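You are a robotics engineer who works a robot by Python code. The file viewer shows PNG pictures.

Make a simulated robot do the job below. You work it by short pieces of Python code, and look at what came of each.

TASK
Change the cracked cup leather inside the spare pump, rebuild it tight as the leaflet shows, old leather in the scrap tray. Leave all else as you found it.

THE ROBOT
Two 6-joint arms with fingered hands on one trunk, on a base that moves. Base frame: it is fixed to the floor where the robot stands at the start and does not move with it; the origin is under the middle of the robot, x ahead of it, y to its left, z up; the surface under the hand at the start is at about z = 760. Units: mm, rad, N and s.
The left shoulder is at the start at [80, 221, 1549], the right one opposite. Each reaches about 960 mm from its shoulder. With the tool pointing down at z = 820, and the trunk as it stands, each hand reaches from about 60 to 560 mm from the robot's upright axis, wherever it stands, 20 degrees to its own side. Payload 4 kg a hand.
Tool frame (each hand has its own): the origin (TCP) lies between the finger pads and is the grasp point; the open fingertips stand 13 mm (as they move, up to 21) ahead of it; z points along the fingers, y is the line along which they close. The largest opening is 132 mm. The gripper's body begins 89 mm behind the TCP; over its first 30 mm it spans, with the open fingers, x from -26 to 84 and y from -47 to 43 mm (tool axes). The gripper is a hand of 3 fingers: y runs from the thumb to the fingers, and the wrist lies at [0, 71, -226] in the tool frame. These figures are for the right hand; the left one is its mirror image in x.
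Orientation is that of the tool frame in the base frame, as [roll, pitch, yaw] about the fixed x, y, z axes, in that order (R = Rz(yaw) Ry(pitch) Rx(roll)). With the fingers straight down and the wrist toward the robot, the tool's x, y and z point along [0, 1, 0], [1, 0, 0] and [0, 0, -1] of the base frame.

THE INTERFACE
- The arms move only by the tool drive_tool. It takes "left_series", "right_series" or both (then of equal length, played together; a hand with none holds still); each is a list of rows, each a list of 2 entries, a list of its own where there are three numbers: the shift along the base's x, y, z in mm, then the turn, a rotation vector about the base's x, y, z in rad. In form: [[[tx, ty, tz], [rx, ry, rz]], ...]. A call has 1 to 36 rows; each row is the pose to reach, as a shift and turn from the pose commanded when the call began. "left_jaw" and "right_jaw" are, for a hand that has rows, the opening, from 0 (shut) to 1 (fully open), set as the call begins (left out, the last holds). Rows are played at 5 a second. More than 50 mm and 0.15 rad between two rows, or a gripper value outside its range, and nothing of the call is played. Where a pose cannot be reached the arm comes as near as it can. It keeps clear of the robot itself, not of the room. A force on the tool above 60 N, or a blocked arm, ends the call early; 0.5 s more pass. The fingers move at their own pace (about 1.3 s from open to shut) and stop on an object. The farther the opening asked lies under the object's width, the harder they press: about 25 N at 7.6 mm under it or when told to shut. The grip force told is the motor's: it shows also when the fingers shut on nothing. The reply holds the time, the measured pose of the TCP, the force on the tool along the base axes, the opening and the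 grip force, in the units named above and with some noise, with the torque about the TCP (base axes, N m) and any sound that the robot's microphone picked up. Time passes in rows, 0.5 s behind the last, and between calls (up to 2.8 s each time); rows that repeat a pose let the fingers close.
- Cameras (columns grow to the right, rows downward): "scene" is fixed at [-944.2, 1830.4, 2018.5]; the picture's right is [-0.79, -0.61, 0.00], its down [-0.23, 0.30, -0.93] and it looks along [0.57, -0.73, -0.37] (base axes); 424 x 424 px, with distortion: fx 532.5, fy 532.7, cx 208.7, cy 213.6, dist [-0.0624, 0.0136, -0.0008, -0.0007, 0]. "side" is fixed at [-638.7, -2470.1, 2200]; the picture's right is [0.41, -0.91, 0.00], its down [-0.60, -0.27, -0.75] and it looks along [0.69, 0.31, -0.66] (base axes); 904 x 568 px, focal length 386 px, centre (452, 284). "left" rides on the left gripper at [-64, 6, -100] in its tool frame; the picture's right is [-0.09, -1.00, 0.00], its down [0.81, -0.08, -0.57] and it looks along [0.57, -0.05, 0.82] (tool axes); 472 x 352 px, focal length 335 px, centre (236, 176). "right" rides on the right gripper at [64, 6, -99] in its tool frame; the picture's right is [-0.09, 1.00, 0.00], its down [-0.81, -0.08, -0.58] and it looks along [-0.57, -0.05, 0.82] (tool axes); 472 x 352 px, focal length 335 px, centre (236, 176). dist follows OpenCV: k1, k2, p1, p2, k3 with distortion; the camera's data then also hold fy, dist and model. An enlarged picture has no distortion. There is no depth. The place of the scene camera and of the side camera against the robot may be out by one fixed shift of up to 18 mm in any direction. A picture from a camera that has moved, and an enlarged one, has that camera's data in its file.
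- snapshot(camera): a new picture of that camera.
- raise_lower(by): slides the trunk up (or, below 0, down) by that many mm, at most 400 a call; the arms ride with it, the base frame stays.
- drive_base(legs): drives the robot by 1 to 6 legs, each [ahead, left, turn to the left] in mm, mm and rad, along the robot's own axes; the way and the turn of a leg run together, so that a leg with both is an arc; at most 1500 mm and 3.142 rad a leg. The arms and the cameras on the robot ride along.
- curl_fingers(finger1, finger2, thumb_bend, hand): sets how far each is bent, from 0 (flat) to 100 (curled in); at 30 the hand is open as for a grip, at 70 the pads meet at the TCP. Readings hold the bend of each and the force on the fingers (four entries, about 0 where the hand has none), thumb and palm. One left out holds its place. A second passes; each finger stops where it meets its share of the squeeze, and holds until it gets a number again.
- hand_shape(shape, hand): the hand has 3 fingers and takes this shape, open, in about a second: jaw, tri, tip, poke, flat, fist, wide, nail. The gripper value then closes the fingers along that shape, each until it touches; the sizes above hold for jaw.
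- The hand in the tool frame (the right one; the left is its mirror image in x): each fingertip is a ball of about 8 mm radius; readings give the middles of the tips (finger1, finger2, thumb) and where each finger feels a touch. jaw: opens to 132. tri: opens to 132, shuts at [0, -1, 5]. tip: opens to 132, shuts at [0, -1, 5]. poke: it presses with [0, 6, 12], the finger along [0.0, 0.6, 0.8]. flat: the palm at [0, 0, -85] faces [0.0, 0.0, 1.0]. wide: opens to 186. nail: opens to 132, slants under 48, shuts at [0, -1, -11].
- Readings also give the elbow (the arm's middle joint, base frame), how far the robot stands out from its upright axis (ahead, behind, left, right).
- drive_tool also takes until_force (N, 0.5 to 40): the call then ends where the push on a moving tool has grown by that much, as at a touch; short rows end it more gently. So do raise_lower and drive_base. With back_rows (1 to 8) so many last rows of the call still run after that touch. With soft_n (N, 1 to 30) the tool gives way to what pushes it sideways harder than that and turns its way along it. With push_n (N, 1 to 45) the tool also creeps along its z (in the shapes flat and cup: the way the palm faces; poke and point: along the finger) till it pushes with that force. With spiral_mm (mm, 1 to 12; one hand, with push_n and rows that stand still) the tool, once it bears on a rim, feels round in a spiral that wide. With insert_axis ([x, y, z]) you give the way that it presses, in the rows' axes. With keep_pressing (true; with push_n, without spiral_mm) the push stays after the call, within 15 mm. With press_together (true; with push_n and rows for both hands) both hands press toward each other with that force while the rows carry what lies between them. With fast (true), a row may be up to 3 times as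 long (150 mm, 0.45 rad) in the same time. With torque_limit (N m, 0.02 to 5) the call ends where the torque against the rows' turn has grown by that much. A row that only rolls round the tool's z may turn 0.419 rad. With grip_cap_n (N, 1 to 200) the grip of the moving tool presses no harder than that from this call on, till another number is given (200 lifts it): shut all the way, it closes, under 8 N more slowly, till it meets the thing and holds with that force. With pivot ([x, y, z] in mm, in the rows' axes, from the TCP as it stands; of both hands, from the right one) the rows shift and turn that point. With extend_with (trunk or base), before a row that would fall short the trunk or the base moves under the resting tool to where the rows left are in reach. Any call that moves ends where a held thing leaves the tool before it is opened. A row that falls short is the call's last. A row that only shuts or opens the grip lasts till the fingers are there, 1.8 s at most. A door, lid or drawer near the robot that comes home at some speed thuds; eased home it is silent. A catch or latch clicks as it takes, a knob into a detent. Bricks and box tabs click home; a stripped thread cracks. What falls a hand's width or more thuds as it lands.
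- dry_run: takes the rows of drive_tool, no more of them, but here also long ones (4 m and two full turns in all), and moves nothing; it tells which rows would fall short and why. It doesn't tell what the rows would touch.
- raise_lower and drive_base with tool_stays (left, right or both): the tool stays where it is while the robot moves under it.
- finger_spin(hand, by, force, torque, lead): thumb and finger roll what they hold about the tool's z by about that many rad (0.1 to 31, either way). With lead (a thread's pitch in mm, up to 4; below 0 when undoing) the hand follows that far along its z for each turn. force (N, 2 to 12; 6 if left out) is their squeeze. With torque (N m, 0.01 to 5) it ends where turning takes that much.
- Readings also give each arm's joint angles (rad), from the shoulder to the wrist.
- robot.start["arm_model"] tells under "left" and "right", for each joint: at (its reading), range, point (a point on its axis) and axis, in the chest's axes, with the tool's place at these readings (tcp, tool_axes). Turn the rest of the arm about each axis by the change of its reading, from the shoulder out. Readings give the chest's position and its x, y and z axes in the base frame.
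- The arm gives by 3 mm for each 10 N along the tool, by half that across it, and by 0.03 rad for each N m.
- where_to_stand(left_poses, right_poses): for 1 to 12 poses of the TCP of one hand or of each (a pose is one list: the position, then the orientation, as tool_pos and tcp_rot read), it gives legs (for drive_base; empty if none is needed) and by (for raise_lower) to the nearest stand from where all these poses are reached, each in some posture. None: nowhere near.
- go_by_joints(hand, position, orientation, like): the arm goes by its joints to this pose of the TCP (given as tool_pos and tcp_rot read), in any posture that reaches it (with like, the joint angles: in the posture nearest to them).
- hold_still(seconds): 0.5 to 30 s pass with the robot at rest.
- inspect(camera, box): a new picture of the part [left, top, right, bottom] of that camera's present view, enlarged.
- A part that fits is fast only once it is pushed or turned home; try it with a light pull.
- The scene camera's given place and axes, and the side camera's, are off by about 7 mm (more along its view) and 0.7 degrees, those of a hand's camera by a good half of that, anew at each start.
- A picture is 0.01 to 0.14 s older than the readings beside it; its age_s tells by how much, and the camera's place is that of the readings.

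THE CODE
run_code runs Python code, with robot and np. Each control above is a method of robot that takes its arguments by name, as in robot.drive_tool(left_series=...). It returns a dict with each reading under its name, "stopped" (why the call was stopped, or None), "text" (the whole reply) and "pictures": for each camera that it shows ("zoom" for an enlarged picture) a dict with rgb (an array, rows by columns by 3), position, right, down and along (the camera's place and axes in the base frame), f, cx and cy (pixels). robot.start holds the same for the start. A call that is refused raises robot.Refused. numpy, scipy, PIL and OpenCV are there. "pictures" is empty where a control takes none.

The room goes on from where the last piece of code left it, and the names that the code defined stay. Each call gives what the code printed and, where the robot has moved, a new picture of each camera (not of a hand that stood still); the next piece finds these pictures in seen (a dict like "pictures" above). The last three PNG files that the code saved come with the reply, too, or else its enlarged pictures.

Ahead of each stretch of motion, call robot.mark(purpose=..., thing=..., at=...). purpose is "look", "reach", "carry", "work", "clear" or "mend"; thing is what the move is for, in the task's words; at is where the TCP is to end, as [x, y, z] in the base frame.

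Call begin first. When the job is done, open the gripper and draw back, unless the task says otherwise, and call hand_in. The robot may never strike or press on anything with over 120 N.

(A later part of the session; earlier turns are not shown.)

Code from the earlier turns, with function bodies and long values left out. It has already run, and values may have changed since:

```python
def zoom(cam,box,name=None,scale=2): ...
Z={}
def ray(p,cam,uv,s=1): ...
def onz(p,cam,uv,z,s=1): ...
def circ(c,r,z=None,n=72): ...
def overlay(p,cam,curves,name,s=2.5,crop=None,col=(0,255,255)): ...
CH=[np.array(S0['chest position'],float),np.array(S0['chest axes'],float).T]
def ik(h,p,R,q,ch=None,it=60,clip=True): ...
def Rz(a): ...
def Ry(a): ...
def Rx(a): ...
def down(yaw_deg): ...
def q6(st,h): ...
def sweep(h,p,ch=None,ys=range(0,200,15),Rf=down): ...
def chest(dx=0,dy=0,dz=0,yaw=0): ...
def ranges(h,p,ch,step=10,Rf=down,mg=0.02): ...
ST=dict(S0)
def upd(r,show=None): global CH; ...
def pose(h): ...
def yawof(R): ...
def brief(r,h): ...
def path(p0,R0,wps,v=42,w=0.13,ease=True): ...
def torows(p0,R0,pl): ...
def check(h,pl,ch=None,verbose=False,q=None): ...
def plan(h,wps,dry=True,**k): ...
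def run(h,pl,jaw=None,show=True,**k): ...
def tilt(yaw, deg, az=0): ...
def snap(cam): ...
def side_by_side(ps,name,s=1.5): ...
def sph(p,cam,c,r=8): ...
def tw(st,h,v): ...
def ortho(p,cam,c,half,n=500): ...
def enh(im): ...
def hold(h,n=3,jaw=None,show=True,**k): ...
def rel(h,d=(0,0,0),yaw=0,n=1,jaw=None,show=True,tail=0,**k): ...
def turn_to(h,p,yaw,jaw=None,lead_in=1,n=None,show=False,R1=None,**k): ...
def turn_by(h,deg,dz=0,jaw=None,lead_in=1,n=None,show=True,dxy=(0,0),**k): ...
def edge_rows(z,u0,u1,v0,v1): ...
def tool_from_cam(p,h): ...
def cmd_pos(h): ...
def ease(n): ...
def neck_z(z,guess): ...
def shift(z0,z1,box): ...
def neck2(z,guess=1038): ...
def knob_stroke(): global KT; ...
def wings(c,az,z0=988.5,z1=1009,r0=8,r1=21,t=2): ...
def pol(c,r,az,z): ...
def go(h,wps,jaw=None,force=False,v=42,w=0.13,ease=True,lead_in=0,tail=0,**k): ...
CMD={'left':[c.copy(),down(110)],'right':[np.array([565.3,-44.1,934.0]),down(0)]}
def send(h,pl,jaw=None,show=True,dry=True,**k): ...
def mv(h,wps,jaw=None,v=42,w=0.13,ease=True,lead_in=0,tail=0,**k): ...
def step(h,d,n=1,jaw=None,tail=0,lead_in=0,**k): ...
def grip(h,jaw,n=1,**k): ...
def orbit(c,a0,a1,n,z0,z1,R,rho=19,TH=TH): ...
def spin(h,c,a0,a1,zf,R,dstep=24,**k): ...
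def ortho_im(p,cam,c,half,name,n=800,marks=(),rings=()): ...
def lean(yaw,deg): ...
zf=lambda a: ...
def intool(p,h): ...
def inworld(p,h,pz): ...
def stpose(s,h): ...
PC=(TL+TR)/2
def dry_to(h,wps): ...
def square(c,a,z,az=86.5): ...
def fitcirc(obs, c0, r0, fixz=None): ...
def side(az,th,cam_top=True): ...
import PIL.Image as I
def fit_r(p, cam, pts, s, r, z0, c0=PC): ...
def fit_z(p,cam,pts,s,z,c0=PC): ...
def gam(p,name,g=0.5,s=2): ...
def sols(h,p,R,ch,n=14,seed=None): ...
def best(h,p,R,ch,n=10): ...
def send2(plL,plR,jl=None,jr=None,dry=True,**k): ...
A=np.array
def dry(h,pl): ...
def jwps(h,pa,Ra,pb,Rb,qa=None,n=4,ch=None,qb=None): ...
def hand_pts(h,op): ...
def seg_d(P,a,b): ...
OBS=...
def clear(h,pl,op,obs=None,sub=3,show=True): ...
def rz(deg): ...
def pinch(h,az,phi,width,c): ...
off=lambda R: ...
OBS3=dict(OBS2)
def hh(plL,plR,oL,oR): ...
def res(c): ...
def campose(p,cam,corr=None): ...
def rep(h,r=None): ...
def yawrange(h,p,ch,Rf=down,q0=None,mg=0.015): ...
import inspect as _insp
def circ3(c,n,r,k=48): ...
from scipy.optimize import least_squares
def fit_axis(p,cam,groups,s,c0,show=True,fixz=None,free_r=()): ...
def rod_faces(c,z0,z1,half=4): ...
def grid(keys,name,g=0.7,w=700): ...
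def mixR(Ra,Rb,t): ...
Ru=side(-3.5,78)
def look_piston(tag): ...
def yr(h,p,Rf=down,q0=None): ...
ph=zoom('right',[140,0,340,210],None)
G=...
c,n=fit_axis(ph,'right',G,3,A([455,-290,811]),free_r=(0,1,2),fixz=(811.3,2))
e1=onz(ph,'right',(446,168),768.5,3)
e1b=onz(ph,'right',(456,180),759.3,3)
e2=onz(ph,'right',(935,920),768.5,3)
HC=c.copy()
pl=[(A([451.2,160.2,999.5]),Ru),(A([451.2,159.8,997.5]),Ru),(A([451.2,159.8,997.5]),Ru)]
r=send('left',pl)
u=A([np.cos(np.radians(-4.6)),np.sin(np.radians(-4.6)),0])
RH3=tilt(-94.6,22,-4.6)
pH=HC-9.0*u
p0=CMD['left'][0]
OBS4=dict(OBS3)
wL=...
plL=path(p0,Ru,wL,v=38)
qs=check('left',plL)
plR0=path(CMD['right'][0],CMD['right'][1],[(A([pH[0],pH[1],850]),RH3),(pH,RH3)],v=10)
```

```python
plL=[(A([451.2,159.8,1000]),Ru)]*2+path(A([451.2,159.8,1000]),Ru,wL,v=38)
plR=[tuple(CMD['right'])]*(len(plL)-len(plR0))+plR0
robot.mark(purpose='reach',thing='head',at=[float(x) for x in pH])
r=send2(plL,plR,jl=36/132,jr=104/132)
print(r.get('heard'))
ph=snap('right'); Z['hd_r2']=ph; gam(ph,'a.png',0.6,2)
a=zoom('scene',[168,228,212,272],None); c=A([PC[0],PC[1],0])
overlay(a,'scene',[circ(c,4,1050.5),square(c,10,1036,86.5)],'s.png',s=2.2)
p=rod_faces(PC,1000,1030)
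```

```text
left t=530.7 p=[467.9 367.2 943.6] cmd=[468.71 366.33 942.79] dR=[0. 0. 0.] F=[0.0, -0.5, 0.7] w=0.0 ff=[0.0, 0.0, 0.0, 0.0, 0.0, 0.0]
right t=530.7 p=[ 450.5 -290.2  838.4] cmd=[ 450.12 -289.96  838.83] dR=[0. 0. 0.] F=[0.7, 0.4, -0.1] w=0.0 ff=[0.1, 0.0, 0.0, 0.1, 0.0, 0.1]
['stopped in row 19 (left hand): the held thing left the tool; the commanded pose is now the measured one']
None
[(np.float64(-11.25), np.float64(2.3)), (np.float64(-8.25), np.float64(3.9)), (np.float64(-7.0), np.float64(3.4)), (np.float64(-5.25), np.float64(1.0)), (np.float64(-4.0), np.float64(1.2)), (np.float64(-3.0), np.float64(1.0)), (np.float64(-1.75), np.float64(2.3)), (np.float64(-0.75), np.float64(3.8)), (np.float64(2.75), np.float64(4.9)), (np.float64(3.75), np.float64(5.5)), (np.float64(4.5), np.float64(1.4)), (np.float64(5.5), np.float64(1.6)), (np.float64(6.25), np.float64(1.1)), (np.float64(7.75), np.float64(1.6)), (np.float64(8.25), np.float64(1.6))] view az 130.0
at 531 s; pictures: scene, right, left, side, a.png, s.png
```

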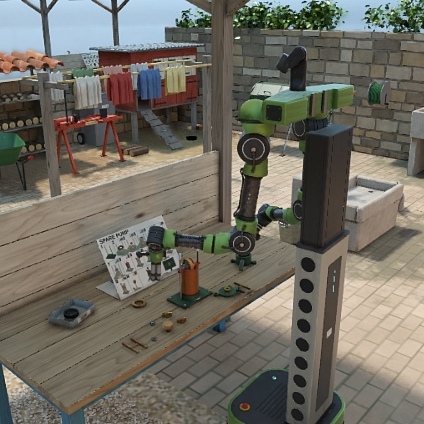

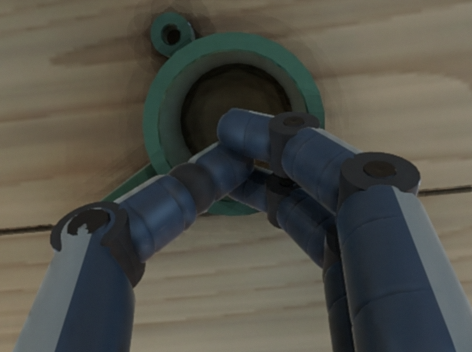

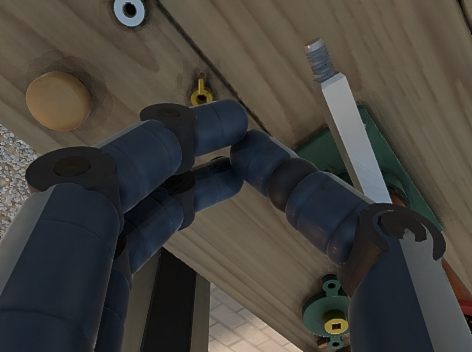

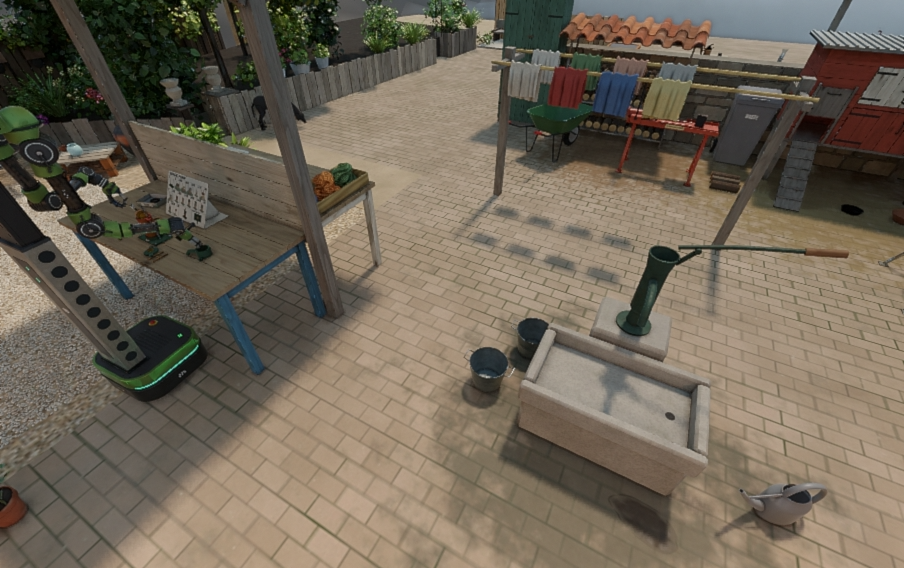

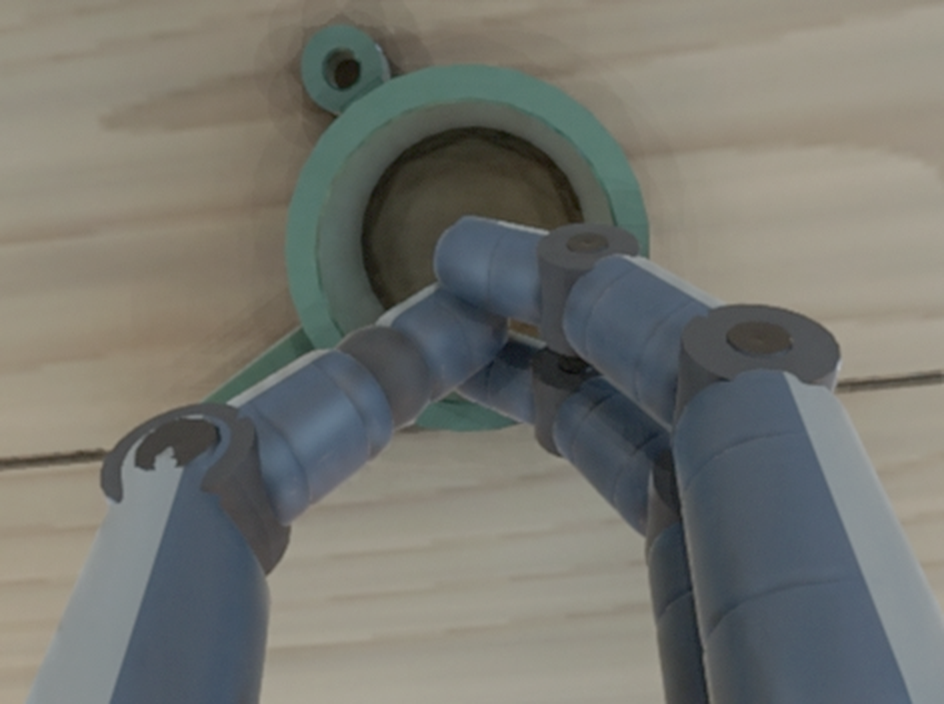

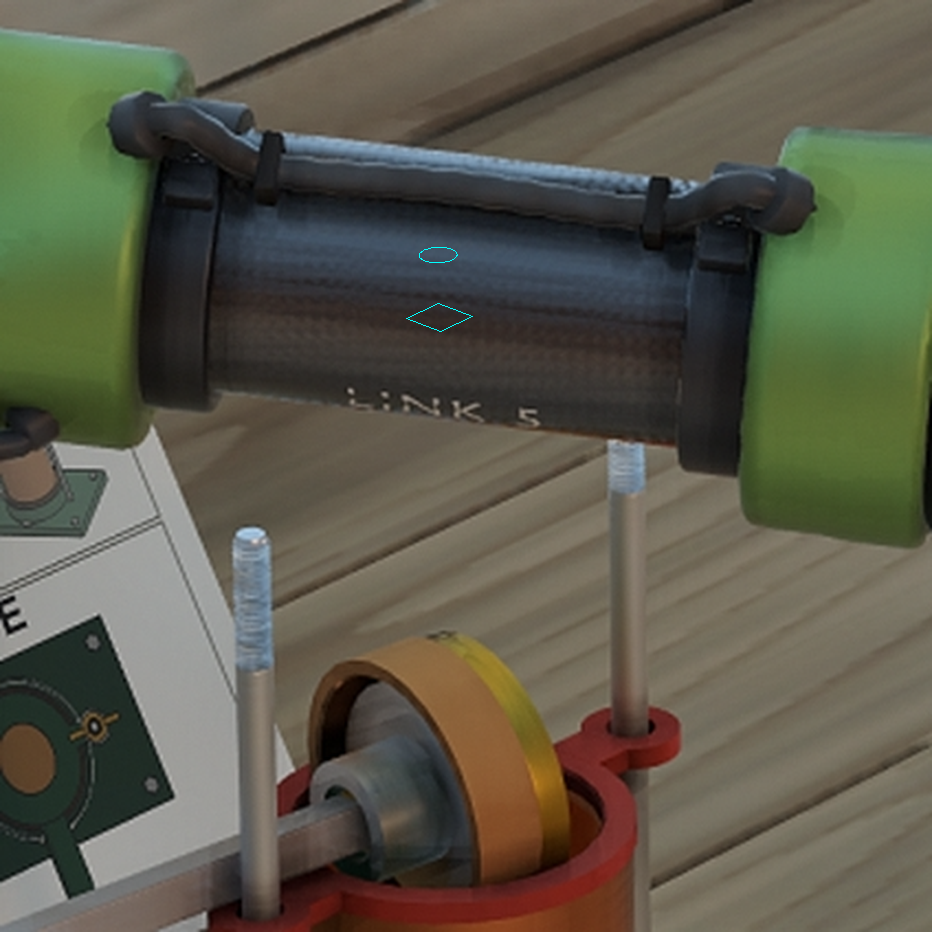

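```python
print(r['text'][-900:])
a=zoom('scene',[160,236,208,284],None); Z['m1s']=a; I.fromarray(a['rgb']).resize((1000,1000),I.LANCZOS).save('s.png')
b=zoom('side',[124,196,166,224],None); Z['m1d']=b; gam(b,'b.png',0.75,1.4)
l=snap('left'); Z['m1l']=l; gam(l,'l.png',0.7,2.5)
```

```text
[3.139, -0.388, -0.081]
right_contact_force: [0.7, 0.4, -0.1]
right_torque: [0.03, 0.06, 0.02]
right_grip_width: 0.0
right_gripper_force: 19.7
right_shape: jaw
right_bend: [72.0, 72.0, 71.0]
right_finger forces: [0.1, 0.0, 0.0, 0.1, 0.0, 0.1]
right_fingertips: [[12.6, 3.5, 2.8], [-11.9, 1.7, 4.5], [0.1, 0.5, 2.3]]
right_joint angles: [0.445, -0.133, 0.0, 1.442, 0.806, -1.34, 0.857]
right_elbow: [70.1, -216.4, 1173.0]
left joints allow a turn about the tool's z of: [0.873, -1.047]
right joints allow a turn about the tool's z of: [1.571, -4.363]
trunk travel left (down, up): [-803.0, 37.0]
robot x, y, heading: [-0.6, 2.3, 0.003]
stands out: [530.0, 290.0, 482.0, 422.0]
chest position: [2.4, -1.5, 1549.1]
chest axes: [[1.0, 0.0016, -0.0016], [-0.0016, 1.0, 0.0008], [0.0016, -0.0008, 1.0]]
stopped in row 19 (left hand): the held thing left the tool; the commanded pose is now the measured one
at 531 s; pictures: s.png, b.png, l.png
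```

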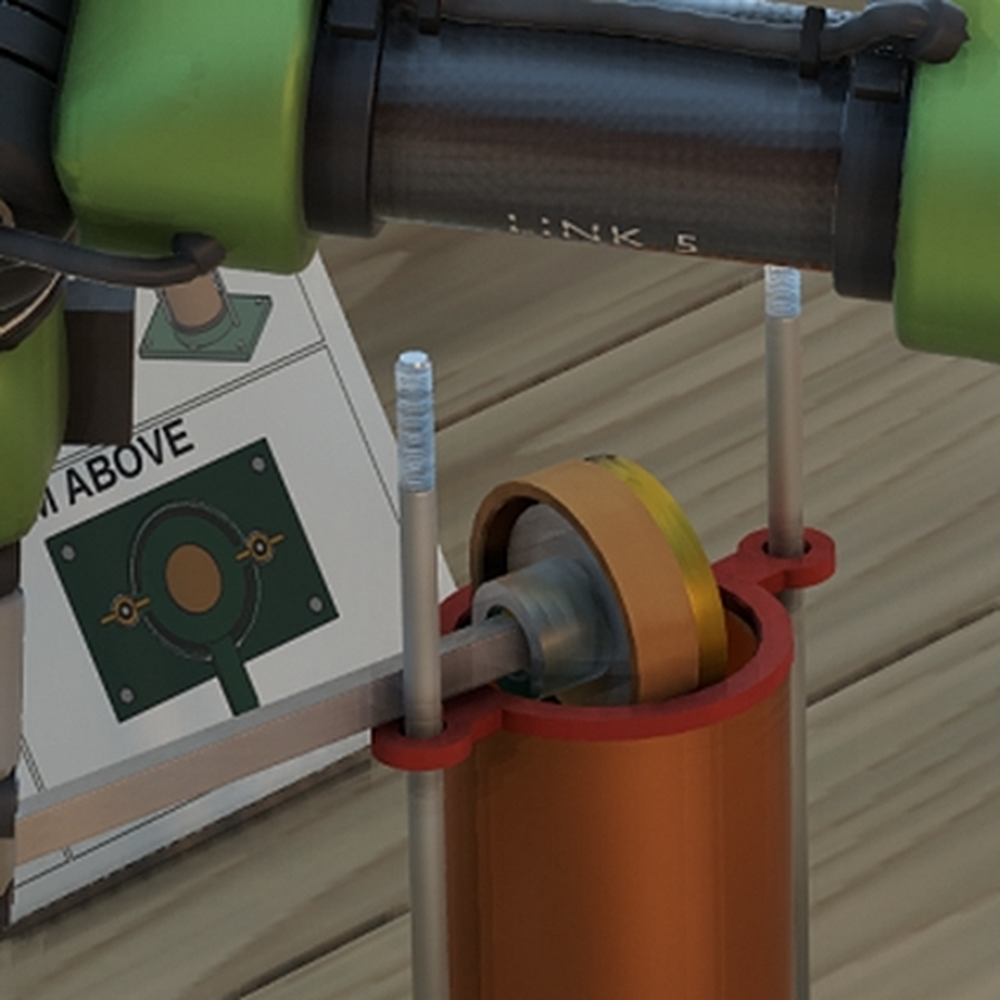

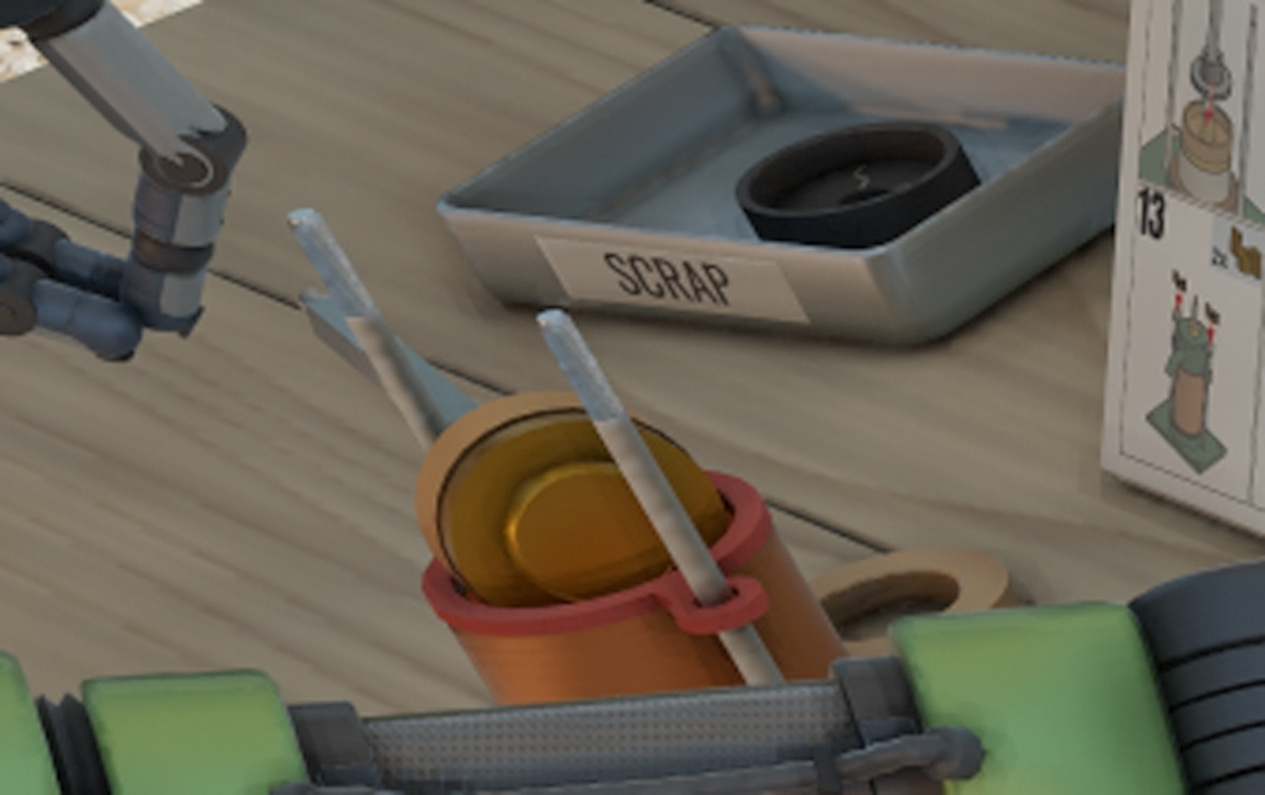

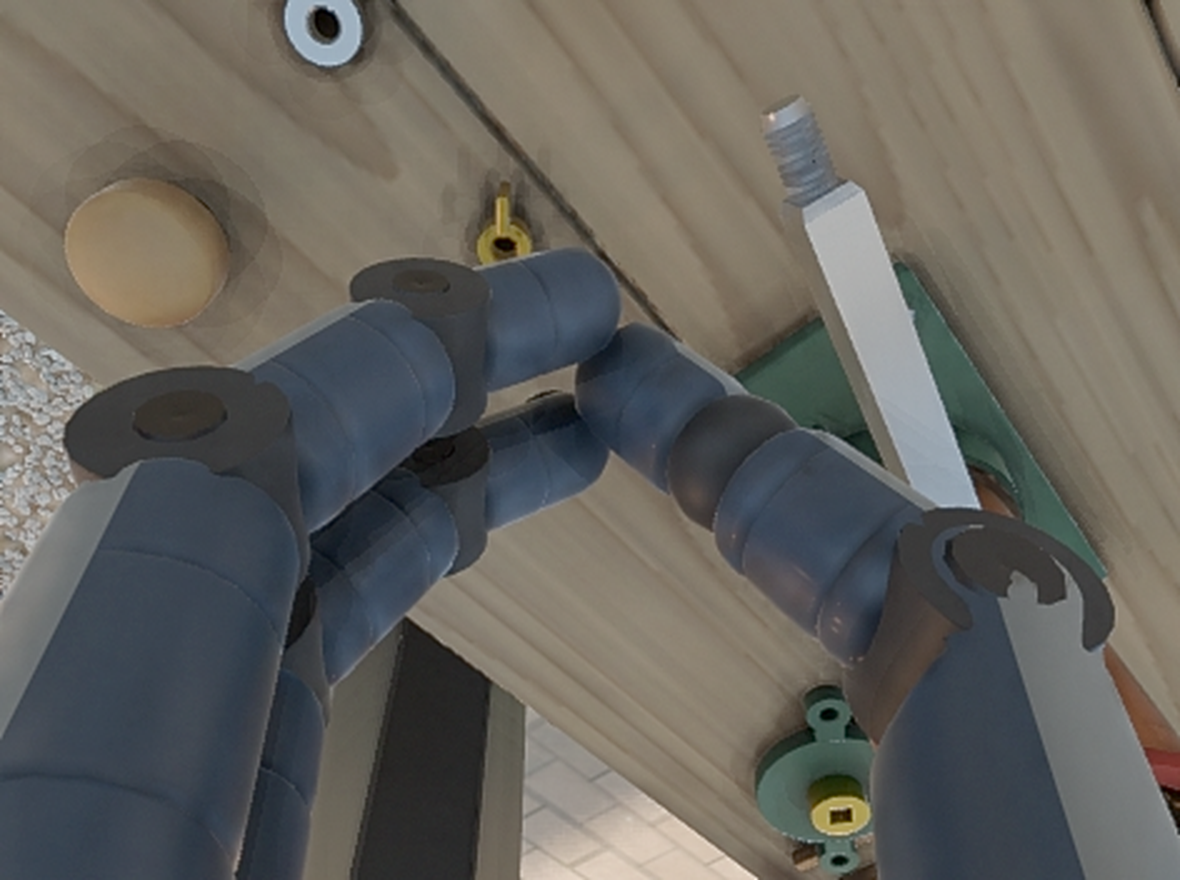

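```python
a=zoom('scene',[158,252,198,284],None); Z['m2s']=a; gam(a,'s.png',0.7,3)
l=zoom('left',[280,20,420,220],None); Z['m2l']=l; gam(l,'l.png',0.8,3)
b=zoom('side',[130,202,154,220],None); Z['m2d']=b; gam(b,'b.png',0.7,1.5)
print(a['rgb'].shape,l['rgb'].shape,b['rgb'].shape, pose('left'))
```

```text
(424, 424, 3) (352, 472, 3) (568, 904, 3) (array([467.9, 367.2, 943.6]), array([[-0.75, -0.66,  0.06],
       [-0.66,  0.75,  0.01],
       [-0.06, -0.03, -1.  ]]))
at 531 s; pictures: s.png, l.png, b.png
```

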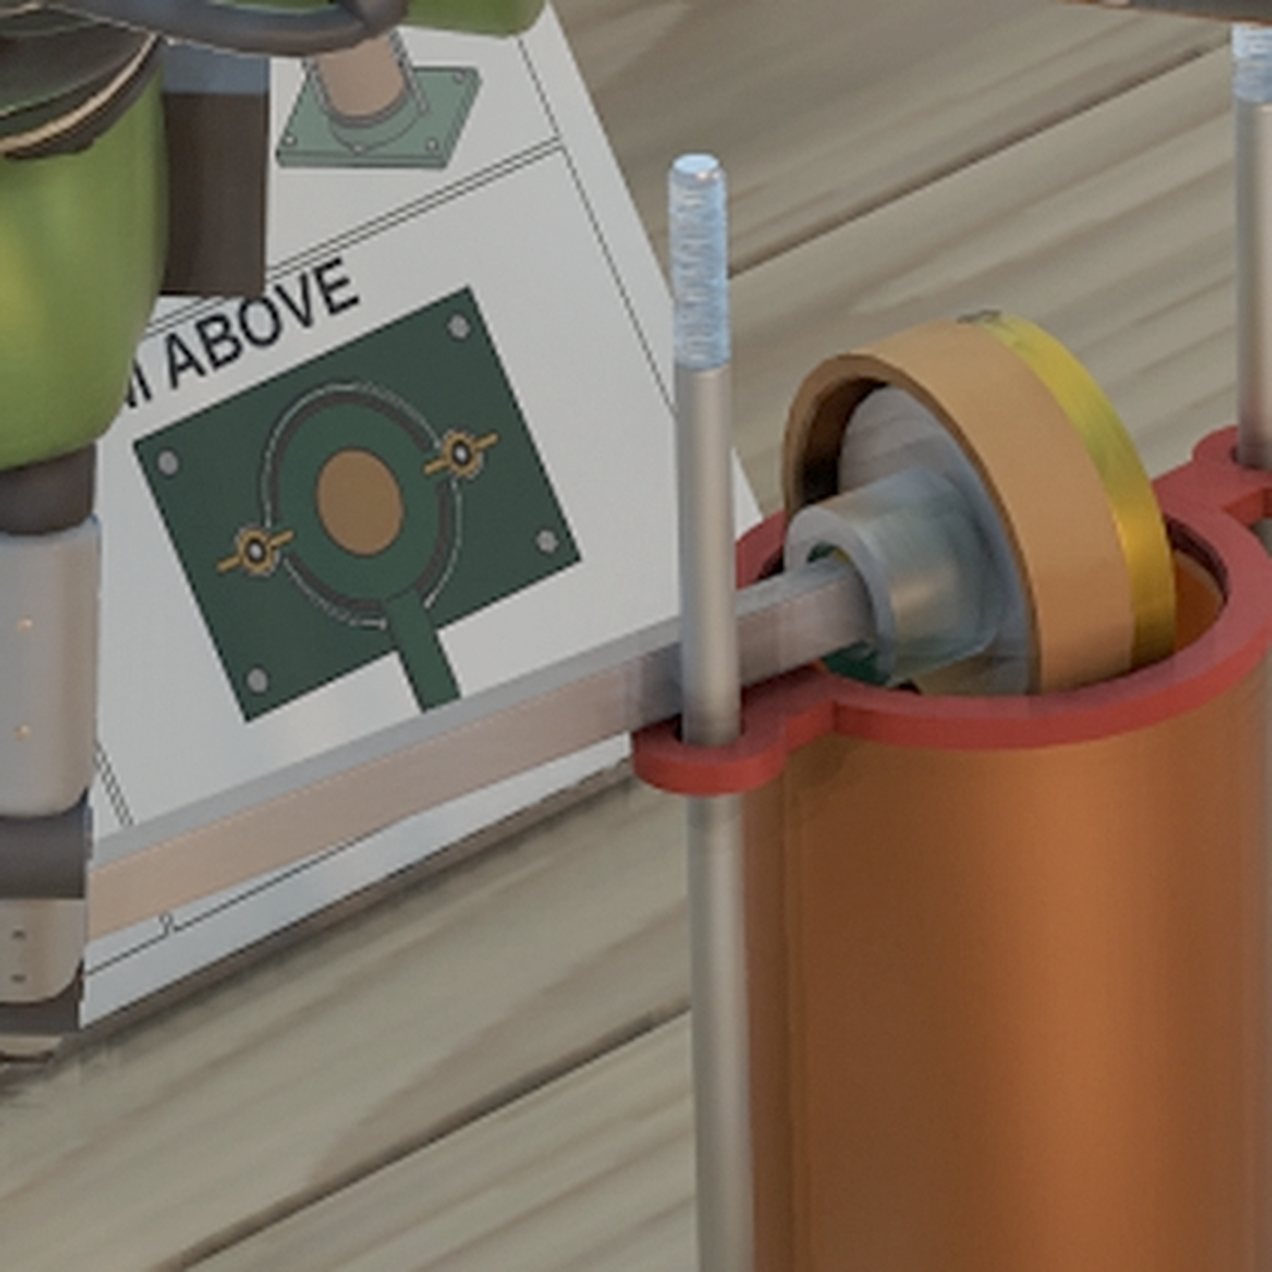

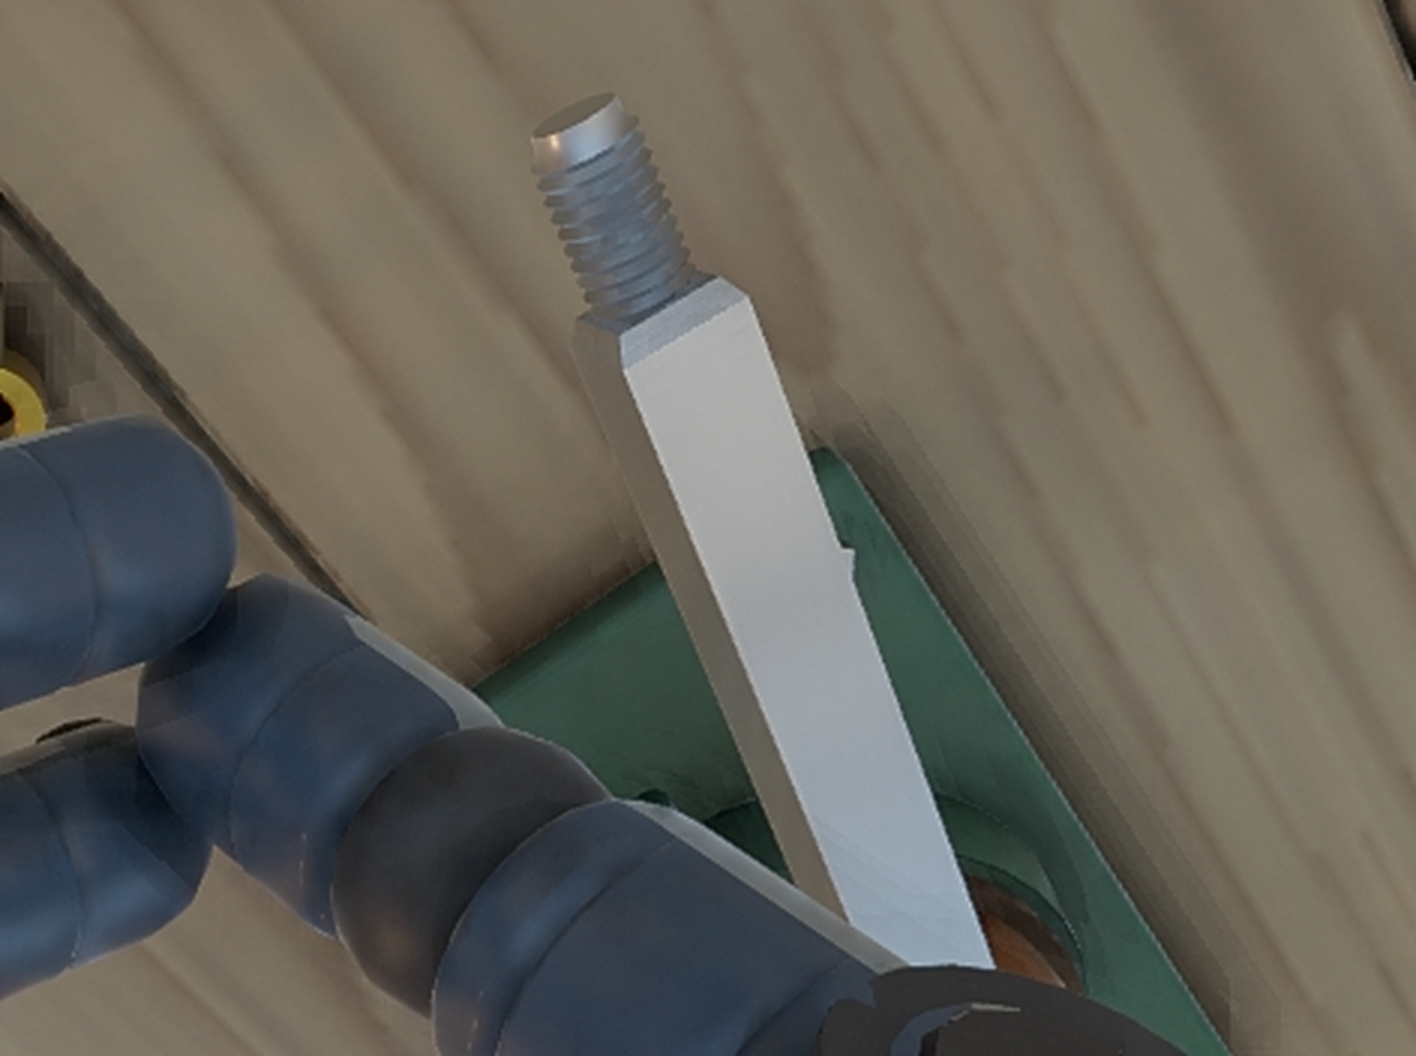

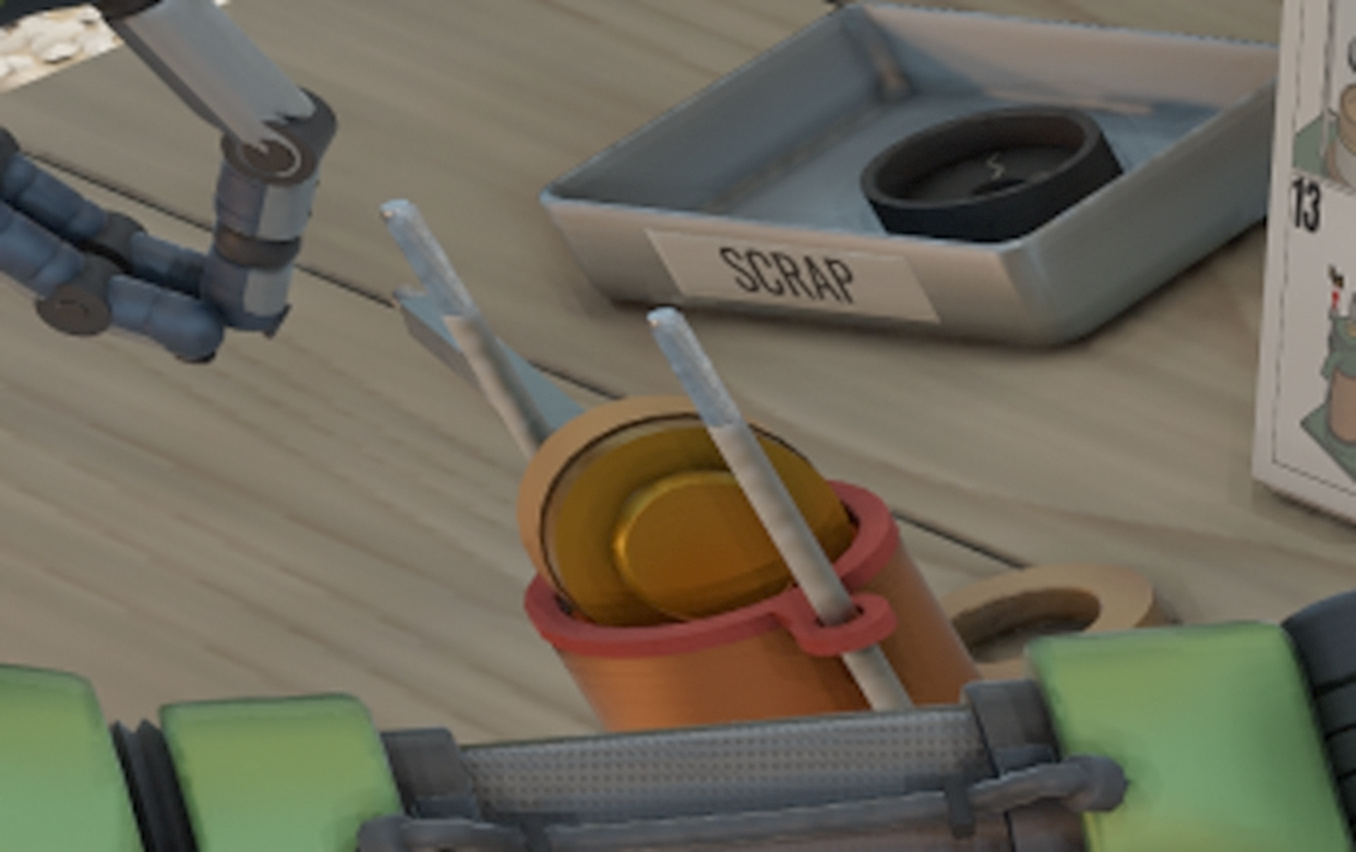

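```python
def pframe(x):
    az,el,ro=np.radians(x[3:6]); d=A([np.cos(az)*np.cos(el),np.sin(az)*np.cos(el),np.sin(el)])
    hx=np.cross(d,[0,0,1]); hx/=np.linalg.norm(hx)   # horizontal, to the right of d (toward +x)
    up=np.cross(hx,d)
    e1=np.cos(ro)*hx+np.sin(ro)*up; e2=-np.sin(ro)*hx+np.cos(ro)*up
    return x[:3],d,e1,e2
def pl_dist(p,cam,uv,s,P):  # distance of point P from the ray
    o,dd=ray(p,cam,uv,s); w=P-o; return w-(w@dd)*dd
def ll_dist(p,cam,uv,s,P,d):
    o,dd=ray(p,cam,uv,s); n=np.cross(dd,d); n/=np.linalg.norm(n); return (P-o)@n
def res(x):
    O,d,e1,e2=pframe(x); out=[]
    cor=lambda i,j:O+5*i*e1+5*j*e2
    out+=list(pl_dist(l,'left',(576,116),3,O+231.2*d))
    for uv,(i,j) in [((625,370),(-1,1)),((750,298),(1,1)),((570,345),(-1,-1))]:
        out+=list(pl_dist(l,'left',uv,3,cor(i,j)+216*d))
    for uv,(i,j) in [((850,922),(-1,1)),((996,968),(1,1)),((793,882),(-1,-1))]:
        out.append(2*ll_dist(l,'left',uv,3,cor(i,j),d))
    for uv,(i,j) in [((95,838),(1,1)),((680,610),(1,1)),((90,872),(-1,1)),((680,650),(-1,1)),((88,937),(-1,-1)),((630,732),(-1,-1))]:
        out.append(ll_dist(a,'scene',uv,3,cor(i,j),d))
    for uv in [(783,440),(800,385),(850,353),(920,380),(985,465),(1025,570),(1040,680)]:
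        o,dd=ray(a,'scene',uv,3); cc=O+26.7*d; t=(cc-o)@d/(dd@d); out.append(0.6*(np.linalg.norm(o+t*dd-cc)-32.4))
    out+=list(0.5*pl_dist(b,'side',(703,545),1.5,O))
    return A(out)
s_=least_squares(res,A([452,145,925,76,-2,-10.])); X=s_.x; print(np.round(X,1),np.sqrt(np.mean(s_.fun**2)).round(2)); print(np.round(s_.fun,1))
O,d,e1,e2=pframe(X); print('tip',O+231*d,'ball centre',O+15*d,'grip',O+182.5*d, d,e1,e2)
def pcurves(O,d,e1,e2):
    cs=[circ3(O+h*d,d,r_) for h,r_ in [(0,17),(2.7,31.5),(26.7,32.4),(39.9,14.2),(231.2,3.5)]]
    cs+=[A([O+5*i*e1+5*j*e2+40*d,O+5*i*e1+5*j*e2+216*d]) for i in(-1,1) for j in(-1,1)]
    return cs
def circ3(c,n,r,k=48):
    n=A(n,float); n/=np.linalg.norm(n); u=np.cross(n,[1,0,0.01]); u/=np.linalg.norm(u); v=np.cross(n,u)
    t=np.linspace(0,2*np.pi,k+1)
    return A(c,float)+r*(np.outer(np.cos(t),u)+np.outer(np.sin(t),v))
cs=pcurves(O,d,e1,e2)+[circ(A([PC[0],PC[1],0]),33.7,917)]
overlay(a,'scene',cs,'s.png',s=2.2); overlay(b,'side',cs,'b.png',s=1.3); overlay(l,'left',cs,'l.png',s=2)
```

```text
[452.5 147.7 925.5  75.2  -1.9  -9.6] 0.6
[-0.3  0.2 -0.1 -0.2  0.9 -0.4 -0.   0.9 -0.4  0.1  0.8 -0.3 -0.1 -0.1  0.9  0.5 -0.3  0.8  1.1 -0.1  0.2  0.4  0.5  0.3  0.3 -0.3 -1.1 -0.8  0.9 -0.8 -1. ]
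tip [511.57 370.91 917.85] ball centre [456.37 162.21 925.01] grip [499.17 324.05 919.46] [ 0.26  0.97 -0.03] [ 0.95 -0.26 -0.17] [ 0.17 -0.01  0.99]
at 531 s; pictures: s.png, b.png, l.png
```

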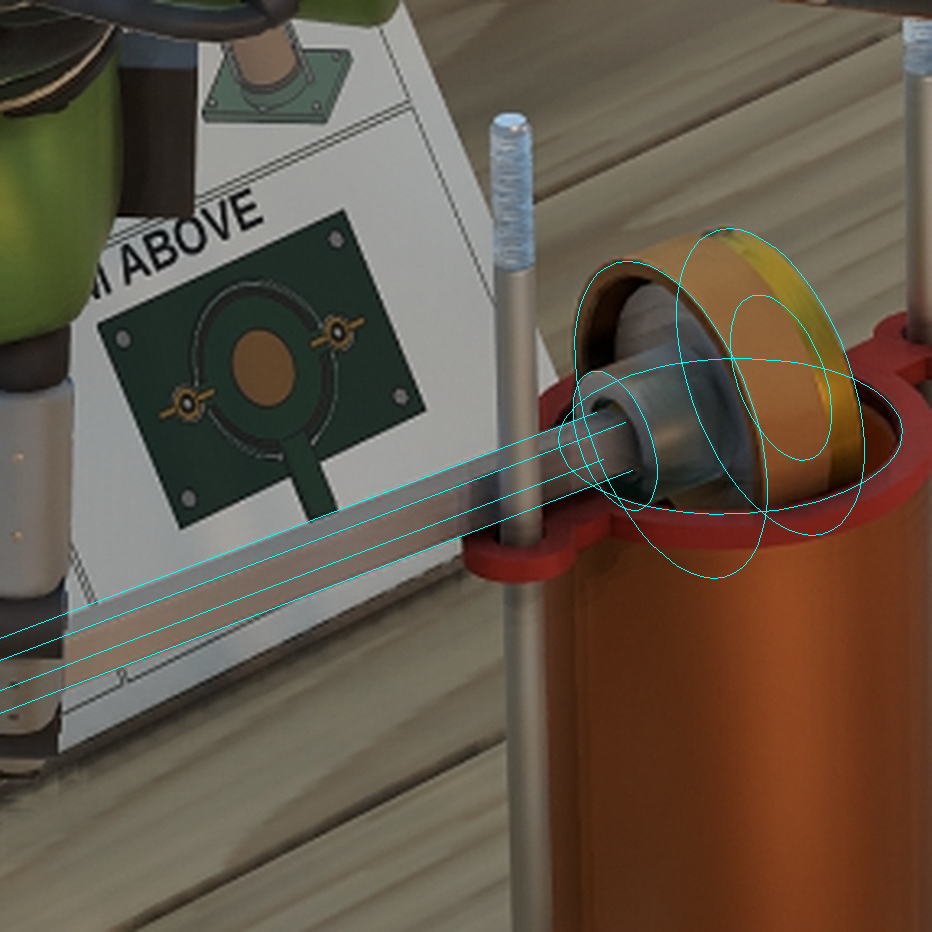

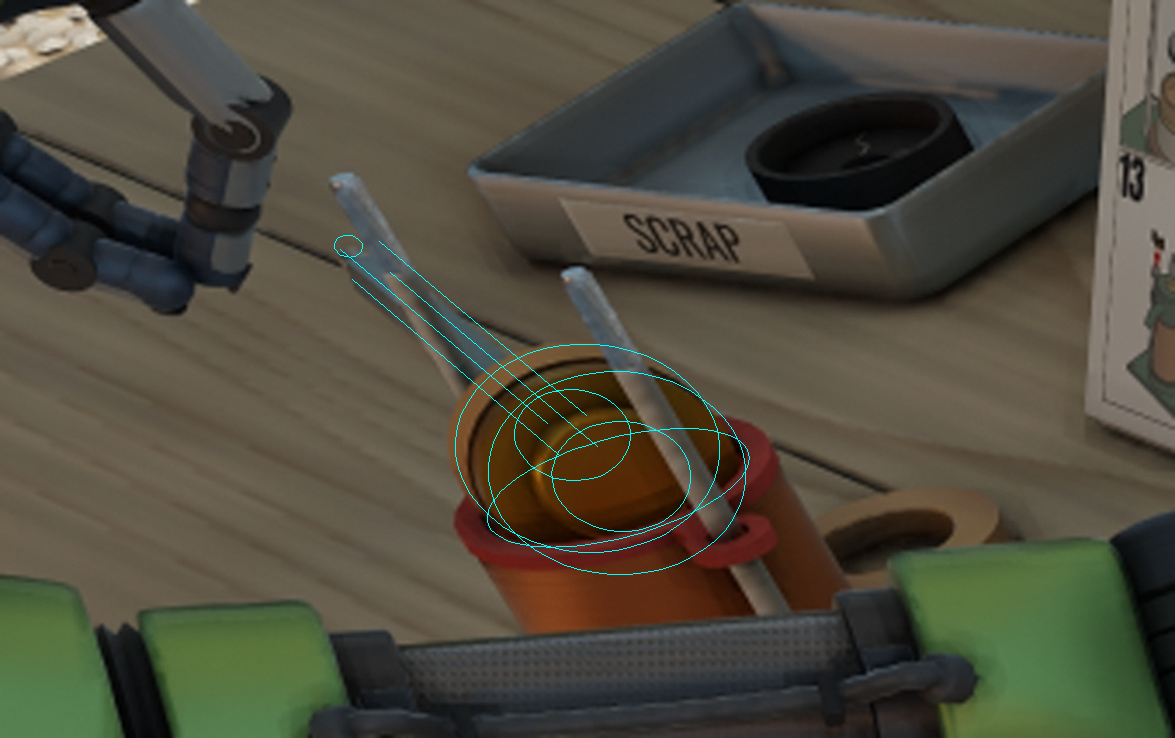

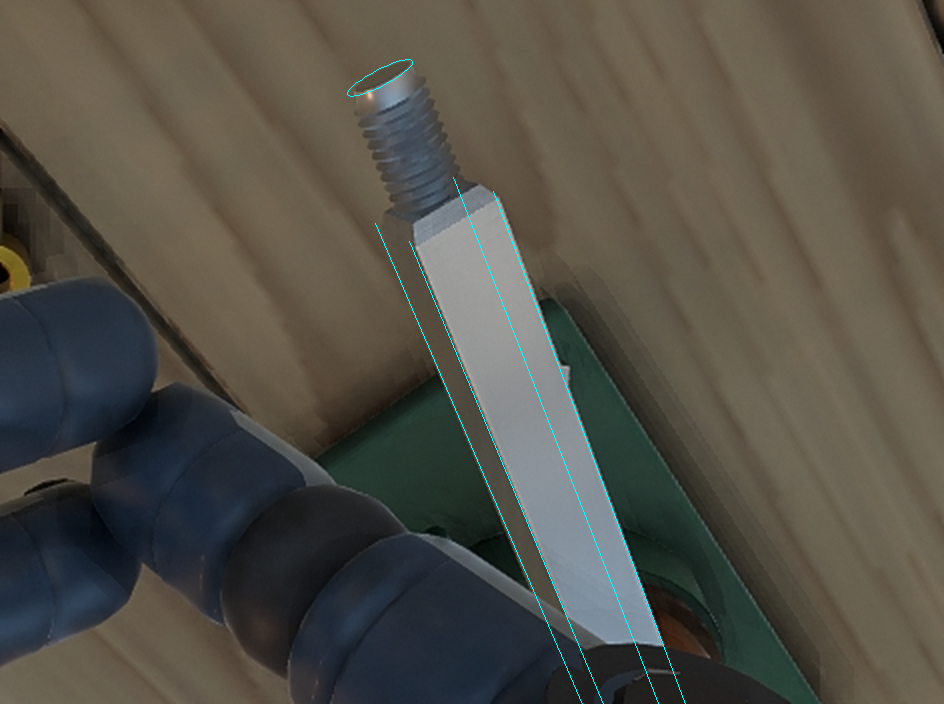

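```python
# lowest place of the piston's 'ball' centre (h=15) in the mouth for each elevation
def body_pts():
    t=np.linspace(0,2*np.pi,90,endpoint=False); P=[]
    for h,r_ in [(0,19)]+[(h,31.5) for h in (2.7,5,8,10.7)]+[(h,32.4) for h in np.linspace(10.7,26.7,7)]+[(h,14.2) for h in (28,32,36,39.9)]+[(h,5.5) for h in range(42,90,4)]:
        P.append(np.c_[r_*np.cos(t),r_*np.sin(t),np.full_like(t,h-15)])
    return np.vstack(P)
BP=body_pts()
def zmin_of(al,s):
    al=np.radians(al); dd=A([np.cos(al),0,np.sin(al)]); ee=A([np.sin(al),0,-np.cos(al)])
    W=np.outer(BP[:,0],ee)+np.outer(BP[:,1],[0,1,0])+np.outer(BP[:,2],dd); W[:,0]+=s
    rr=np.hypot(W[:,0],W[:,1]); top=np.where(rr>42,-999,np.where(rr>33.7,917,np.where(rr>33,913,-999)))
    return np.max(top-W[:,2])
for al in [-2,5,10,20,30,40,50,60,70,75,80,85]:
    ss=np.arange(-6,6.1,0.5); zz=[zmin_of(al,s) for s in ss]; i=int(np.argmin(zz)); print(al,'s',ss[i],'z',round(zz[i],1),' at s=0:',round(zmin_of(al,0),1),' s=2:',round(zmin_of(al,2),1),' s=4:',round(zmin_of(al,4),1))
def gripR(d,e1,pitch=12):
    c,s=np.cos(np.radians(pitch)),np.sin(np.radians(pitch))
    z=e1*c-d*s; x=-d*c-e1*s; return np.c_[x,np.cross(z,x),z]
RA=gripR(d,e1); pA=O+182.5*d-4.5*e1
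print(np.round(RA,2),pA)
q=A(ST['left_joint angles'])[[0,1,3,4,5,6]]; print('now',q)
for seed in [q,A([0.6,0,1.0,1.5,-1.5,-1.0]),A([0.6,0,1.0,3,-1.5,0]),A([0.6,0,1.0,0,1.5,0]),A([0.6,0,1.0,2.5,-1.5,-1.5])]:
    res_=ik('left',pA,RA,seed.copy(),clip=False); print(res_)
```

```text
-2 s -0.5 z 923.9  at s=0: 923.9  s=2: 925.2  s=4: 927.4
5 s -1.0 z 921.7  at s=0: 923.8  s=2: 926.0  s=4: 928.1
10 s -1.5 z 922.4  at s=0: 922.7  s=2: 926.9  s=4: 929.0
20 s -1.5 z 922.2  at s=0: 922.4  s=2: 926.3  s=4: 930.0
30 s -0.5 z 921.7  at s=0: 923.5  s=2: 928.4  s=4: 932.6
40 s -0.5 z 921.9  at s=0: 923.4  s=2: 929.6  s=4: 934.3
50 s -1.0 z 921.5  at s=0: 924.0  s=2: 928.9  s=4: 930.9
60 s -0.5 z 921.8  at s=0: 923.1  s=2: 925.4  s=4: 930.0
70 s 0.5 z 919.6  at s=0: 919.8  s=2: 924.6  s=4: 929.6
75 s 0.5 z 918.0  at s=0: 920.3  s=2: 921.8  s=4: 929.5
80 s 0.5 z 915.0  at s=0: 920.3  s=2: 922.9  s=4: 929.4
85 s 0.0 z 906.8  at s=0: 906.8  s=2: 924.1  s=4: 932.0
[[-0.45 -0.17  0.88]
 [-0.89  0.01 -0.45]
 [ 0.07 -0.99 -0.16]] [494.89 325.21 920.21]
now [ 0.54 -0.01  1.66  0.71 -1.47  1.73]
(array([ 0.79,  0.2 ,  0.46,  2.18, -1.8 ,  0.71]), np.float64(0.023637723291694016))
(array([ 0.79,  0.13,  0.6 ,  2.19, -1.75,  0.77]), np.float64(0.02143072743799158))
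(array([ 0.79,  0.35,  0.14,  2.14, -1.89,  0.57]), np.float64(0.056632936168016824))
(array([ 0.79,  0.31,  0.23, -0.99,  1.86, -2.53]), np.float64(0.03805786160022699))
(array([ 0.79,  0.47, -0.12,  2.1 , -1.96,  0.45]), np.float64(0.023480699158388824))
at 531 s; pictures: none, as the robot has not moved
```

```python
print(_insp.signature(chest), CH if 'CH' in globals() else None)
PCn=A([PC[0]+0.3,PC[1]+0.5])
def arc(al,pitch,zc=None,hg=182.5):
    # piston frame at elevation al, blending azimuth and roll to the final one
    f=np.clip((al+1.9)/91.9,0,1)
    az=np.interp(al,[-1.9,15,60,90],[75.2,73.5,73.5,76.9])
    O_,d_,e1_,e2_=pframe(A([0,0,0,az,al,-9.6]))
    zc=np.interp(al,[-1.9,10,60,75,83,90],[925,926.5,927,929,933,939]) if zc is None else zc
    cxy=A([456.4,162.2])*(1-min(1,f*5))+PCn*min(1,f*5)
    C=A([cxy[0],cxy[1],zc])
    return C+(hg-15)*d_-4.5*e1_, gripR(d_,e1_,pitch), d_, e1_
print(arc(90,12)[3], np.degrees(np.arctan2(arc(90,12)[3][1],arc(90,12)[3][0])))
for dz in (0,-60,-110,-160):
  for pitch in (12,0):
    ch=chest(dz) if True else None
    qq=A([0.7,0,1.0,2.1,-1.5,0.7]); out=[]
    for al in (-1.9,15,30,45,60,75,90):
        p_,R_,_,_=arc(al,pitch); qq,err=ik('left',p_,R_,qq.copy(),ch=ch,clip=False); out.append((al,np.round(qq,2).tolist(),round(float(err),3)))
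    print(dz,pitch); [print('   ',o) for o in out[::2]]
```

```text
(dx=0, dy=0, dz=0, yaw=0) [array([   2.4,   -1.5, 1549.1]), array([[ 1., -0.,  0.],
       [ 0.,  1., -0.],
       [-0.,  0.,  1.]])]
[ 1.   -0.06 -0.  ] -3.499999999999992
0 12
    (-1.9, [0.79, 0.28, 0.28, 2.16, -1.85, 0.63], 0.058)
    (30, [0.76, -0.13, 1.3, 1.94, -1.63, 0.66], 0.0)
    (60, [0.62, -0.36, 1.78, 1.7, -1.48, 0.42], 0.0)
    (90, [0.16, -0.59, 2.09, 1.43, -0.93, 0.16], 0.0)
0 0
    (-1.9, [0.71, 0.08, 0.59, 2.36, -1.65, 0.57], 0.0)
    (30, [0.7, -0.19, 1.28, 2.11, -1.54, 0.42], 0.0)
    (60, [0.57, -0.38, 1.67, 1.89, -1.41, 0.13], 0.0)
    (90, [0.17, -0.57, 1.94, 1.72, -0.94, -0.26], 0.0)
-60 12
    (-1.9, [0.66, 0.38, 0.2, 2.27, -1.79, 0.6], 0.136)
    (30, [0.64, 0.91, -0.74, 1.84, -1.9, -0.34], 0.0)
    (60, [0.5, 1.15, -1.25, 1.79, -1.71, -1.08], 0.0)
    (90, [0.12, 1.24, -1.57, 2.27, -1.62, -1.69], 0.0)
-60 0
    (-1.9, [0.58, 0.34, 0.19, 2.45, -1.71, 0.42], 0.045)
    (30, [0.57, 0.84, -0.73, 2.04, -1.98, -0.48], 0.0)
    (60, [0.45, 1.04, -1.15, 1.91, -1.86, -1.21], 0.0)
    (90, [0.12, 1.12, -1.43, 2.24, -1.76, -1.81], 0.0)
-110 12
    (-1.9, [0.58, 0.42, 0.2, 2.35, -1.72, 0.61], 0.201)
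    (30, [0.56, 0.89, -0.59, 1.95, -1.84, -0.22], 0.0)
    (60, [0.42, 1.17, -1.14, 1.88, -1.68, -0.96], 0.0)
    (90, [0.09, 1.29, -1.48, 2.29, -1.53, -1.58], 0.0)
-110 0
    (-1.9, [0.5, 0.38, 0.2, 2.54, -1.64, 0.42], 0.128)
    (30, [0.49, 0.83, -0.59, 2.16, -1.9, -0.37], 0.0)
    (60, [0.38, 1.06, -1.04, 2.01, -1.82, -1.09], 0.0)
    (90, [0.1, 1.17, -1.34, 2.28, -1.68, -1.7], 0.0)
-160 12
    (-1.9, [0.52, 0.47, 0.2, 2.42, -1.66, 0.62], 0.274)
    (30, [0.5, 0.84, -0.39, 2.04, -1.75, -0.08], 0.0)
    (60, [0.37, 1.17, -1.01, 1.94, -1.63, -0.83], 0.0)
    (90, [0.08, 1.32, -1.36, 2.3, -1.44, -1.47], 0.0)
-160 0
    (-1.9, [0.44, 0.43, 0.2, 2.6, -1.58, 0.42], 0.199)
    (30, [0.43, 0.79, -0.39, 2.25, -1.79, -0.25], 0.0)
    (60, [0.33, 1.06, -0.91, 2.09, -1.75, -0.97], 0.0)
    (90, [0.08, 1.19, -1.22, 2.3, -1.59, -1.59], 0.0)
at 531 s; pictures: none, as the robot has not moved
```

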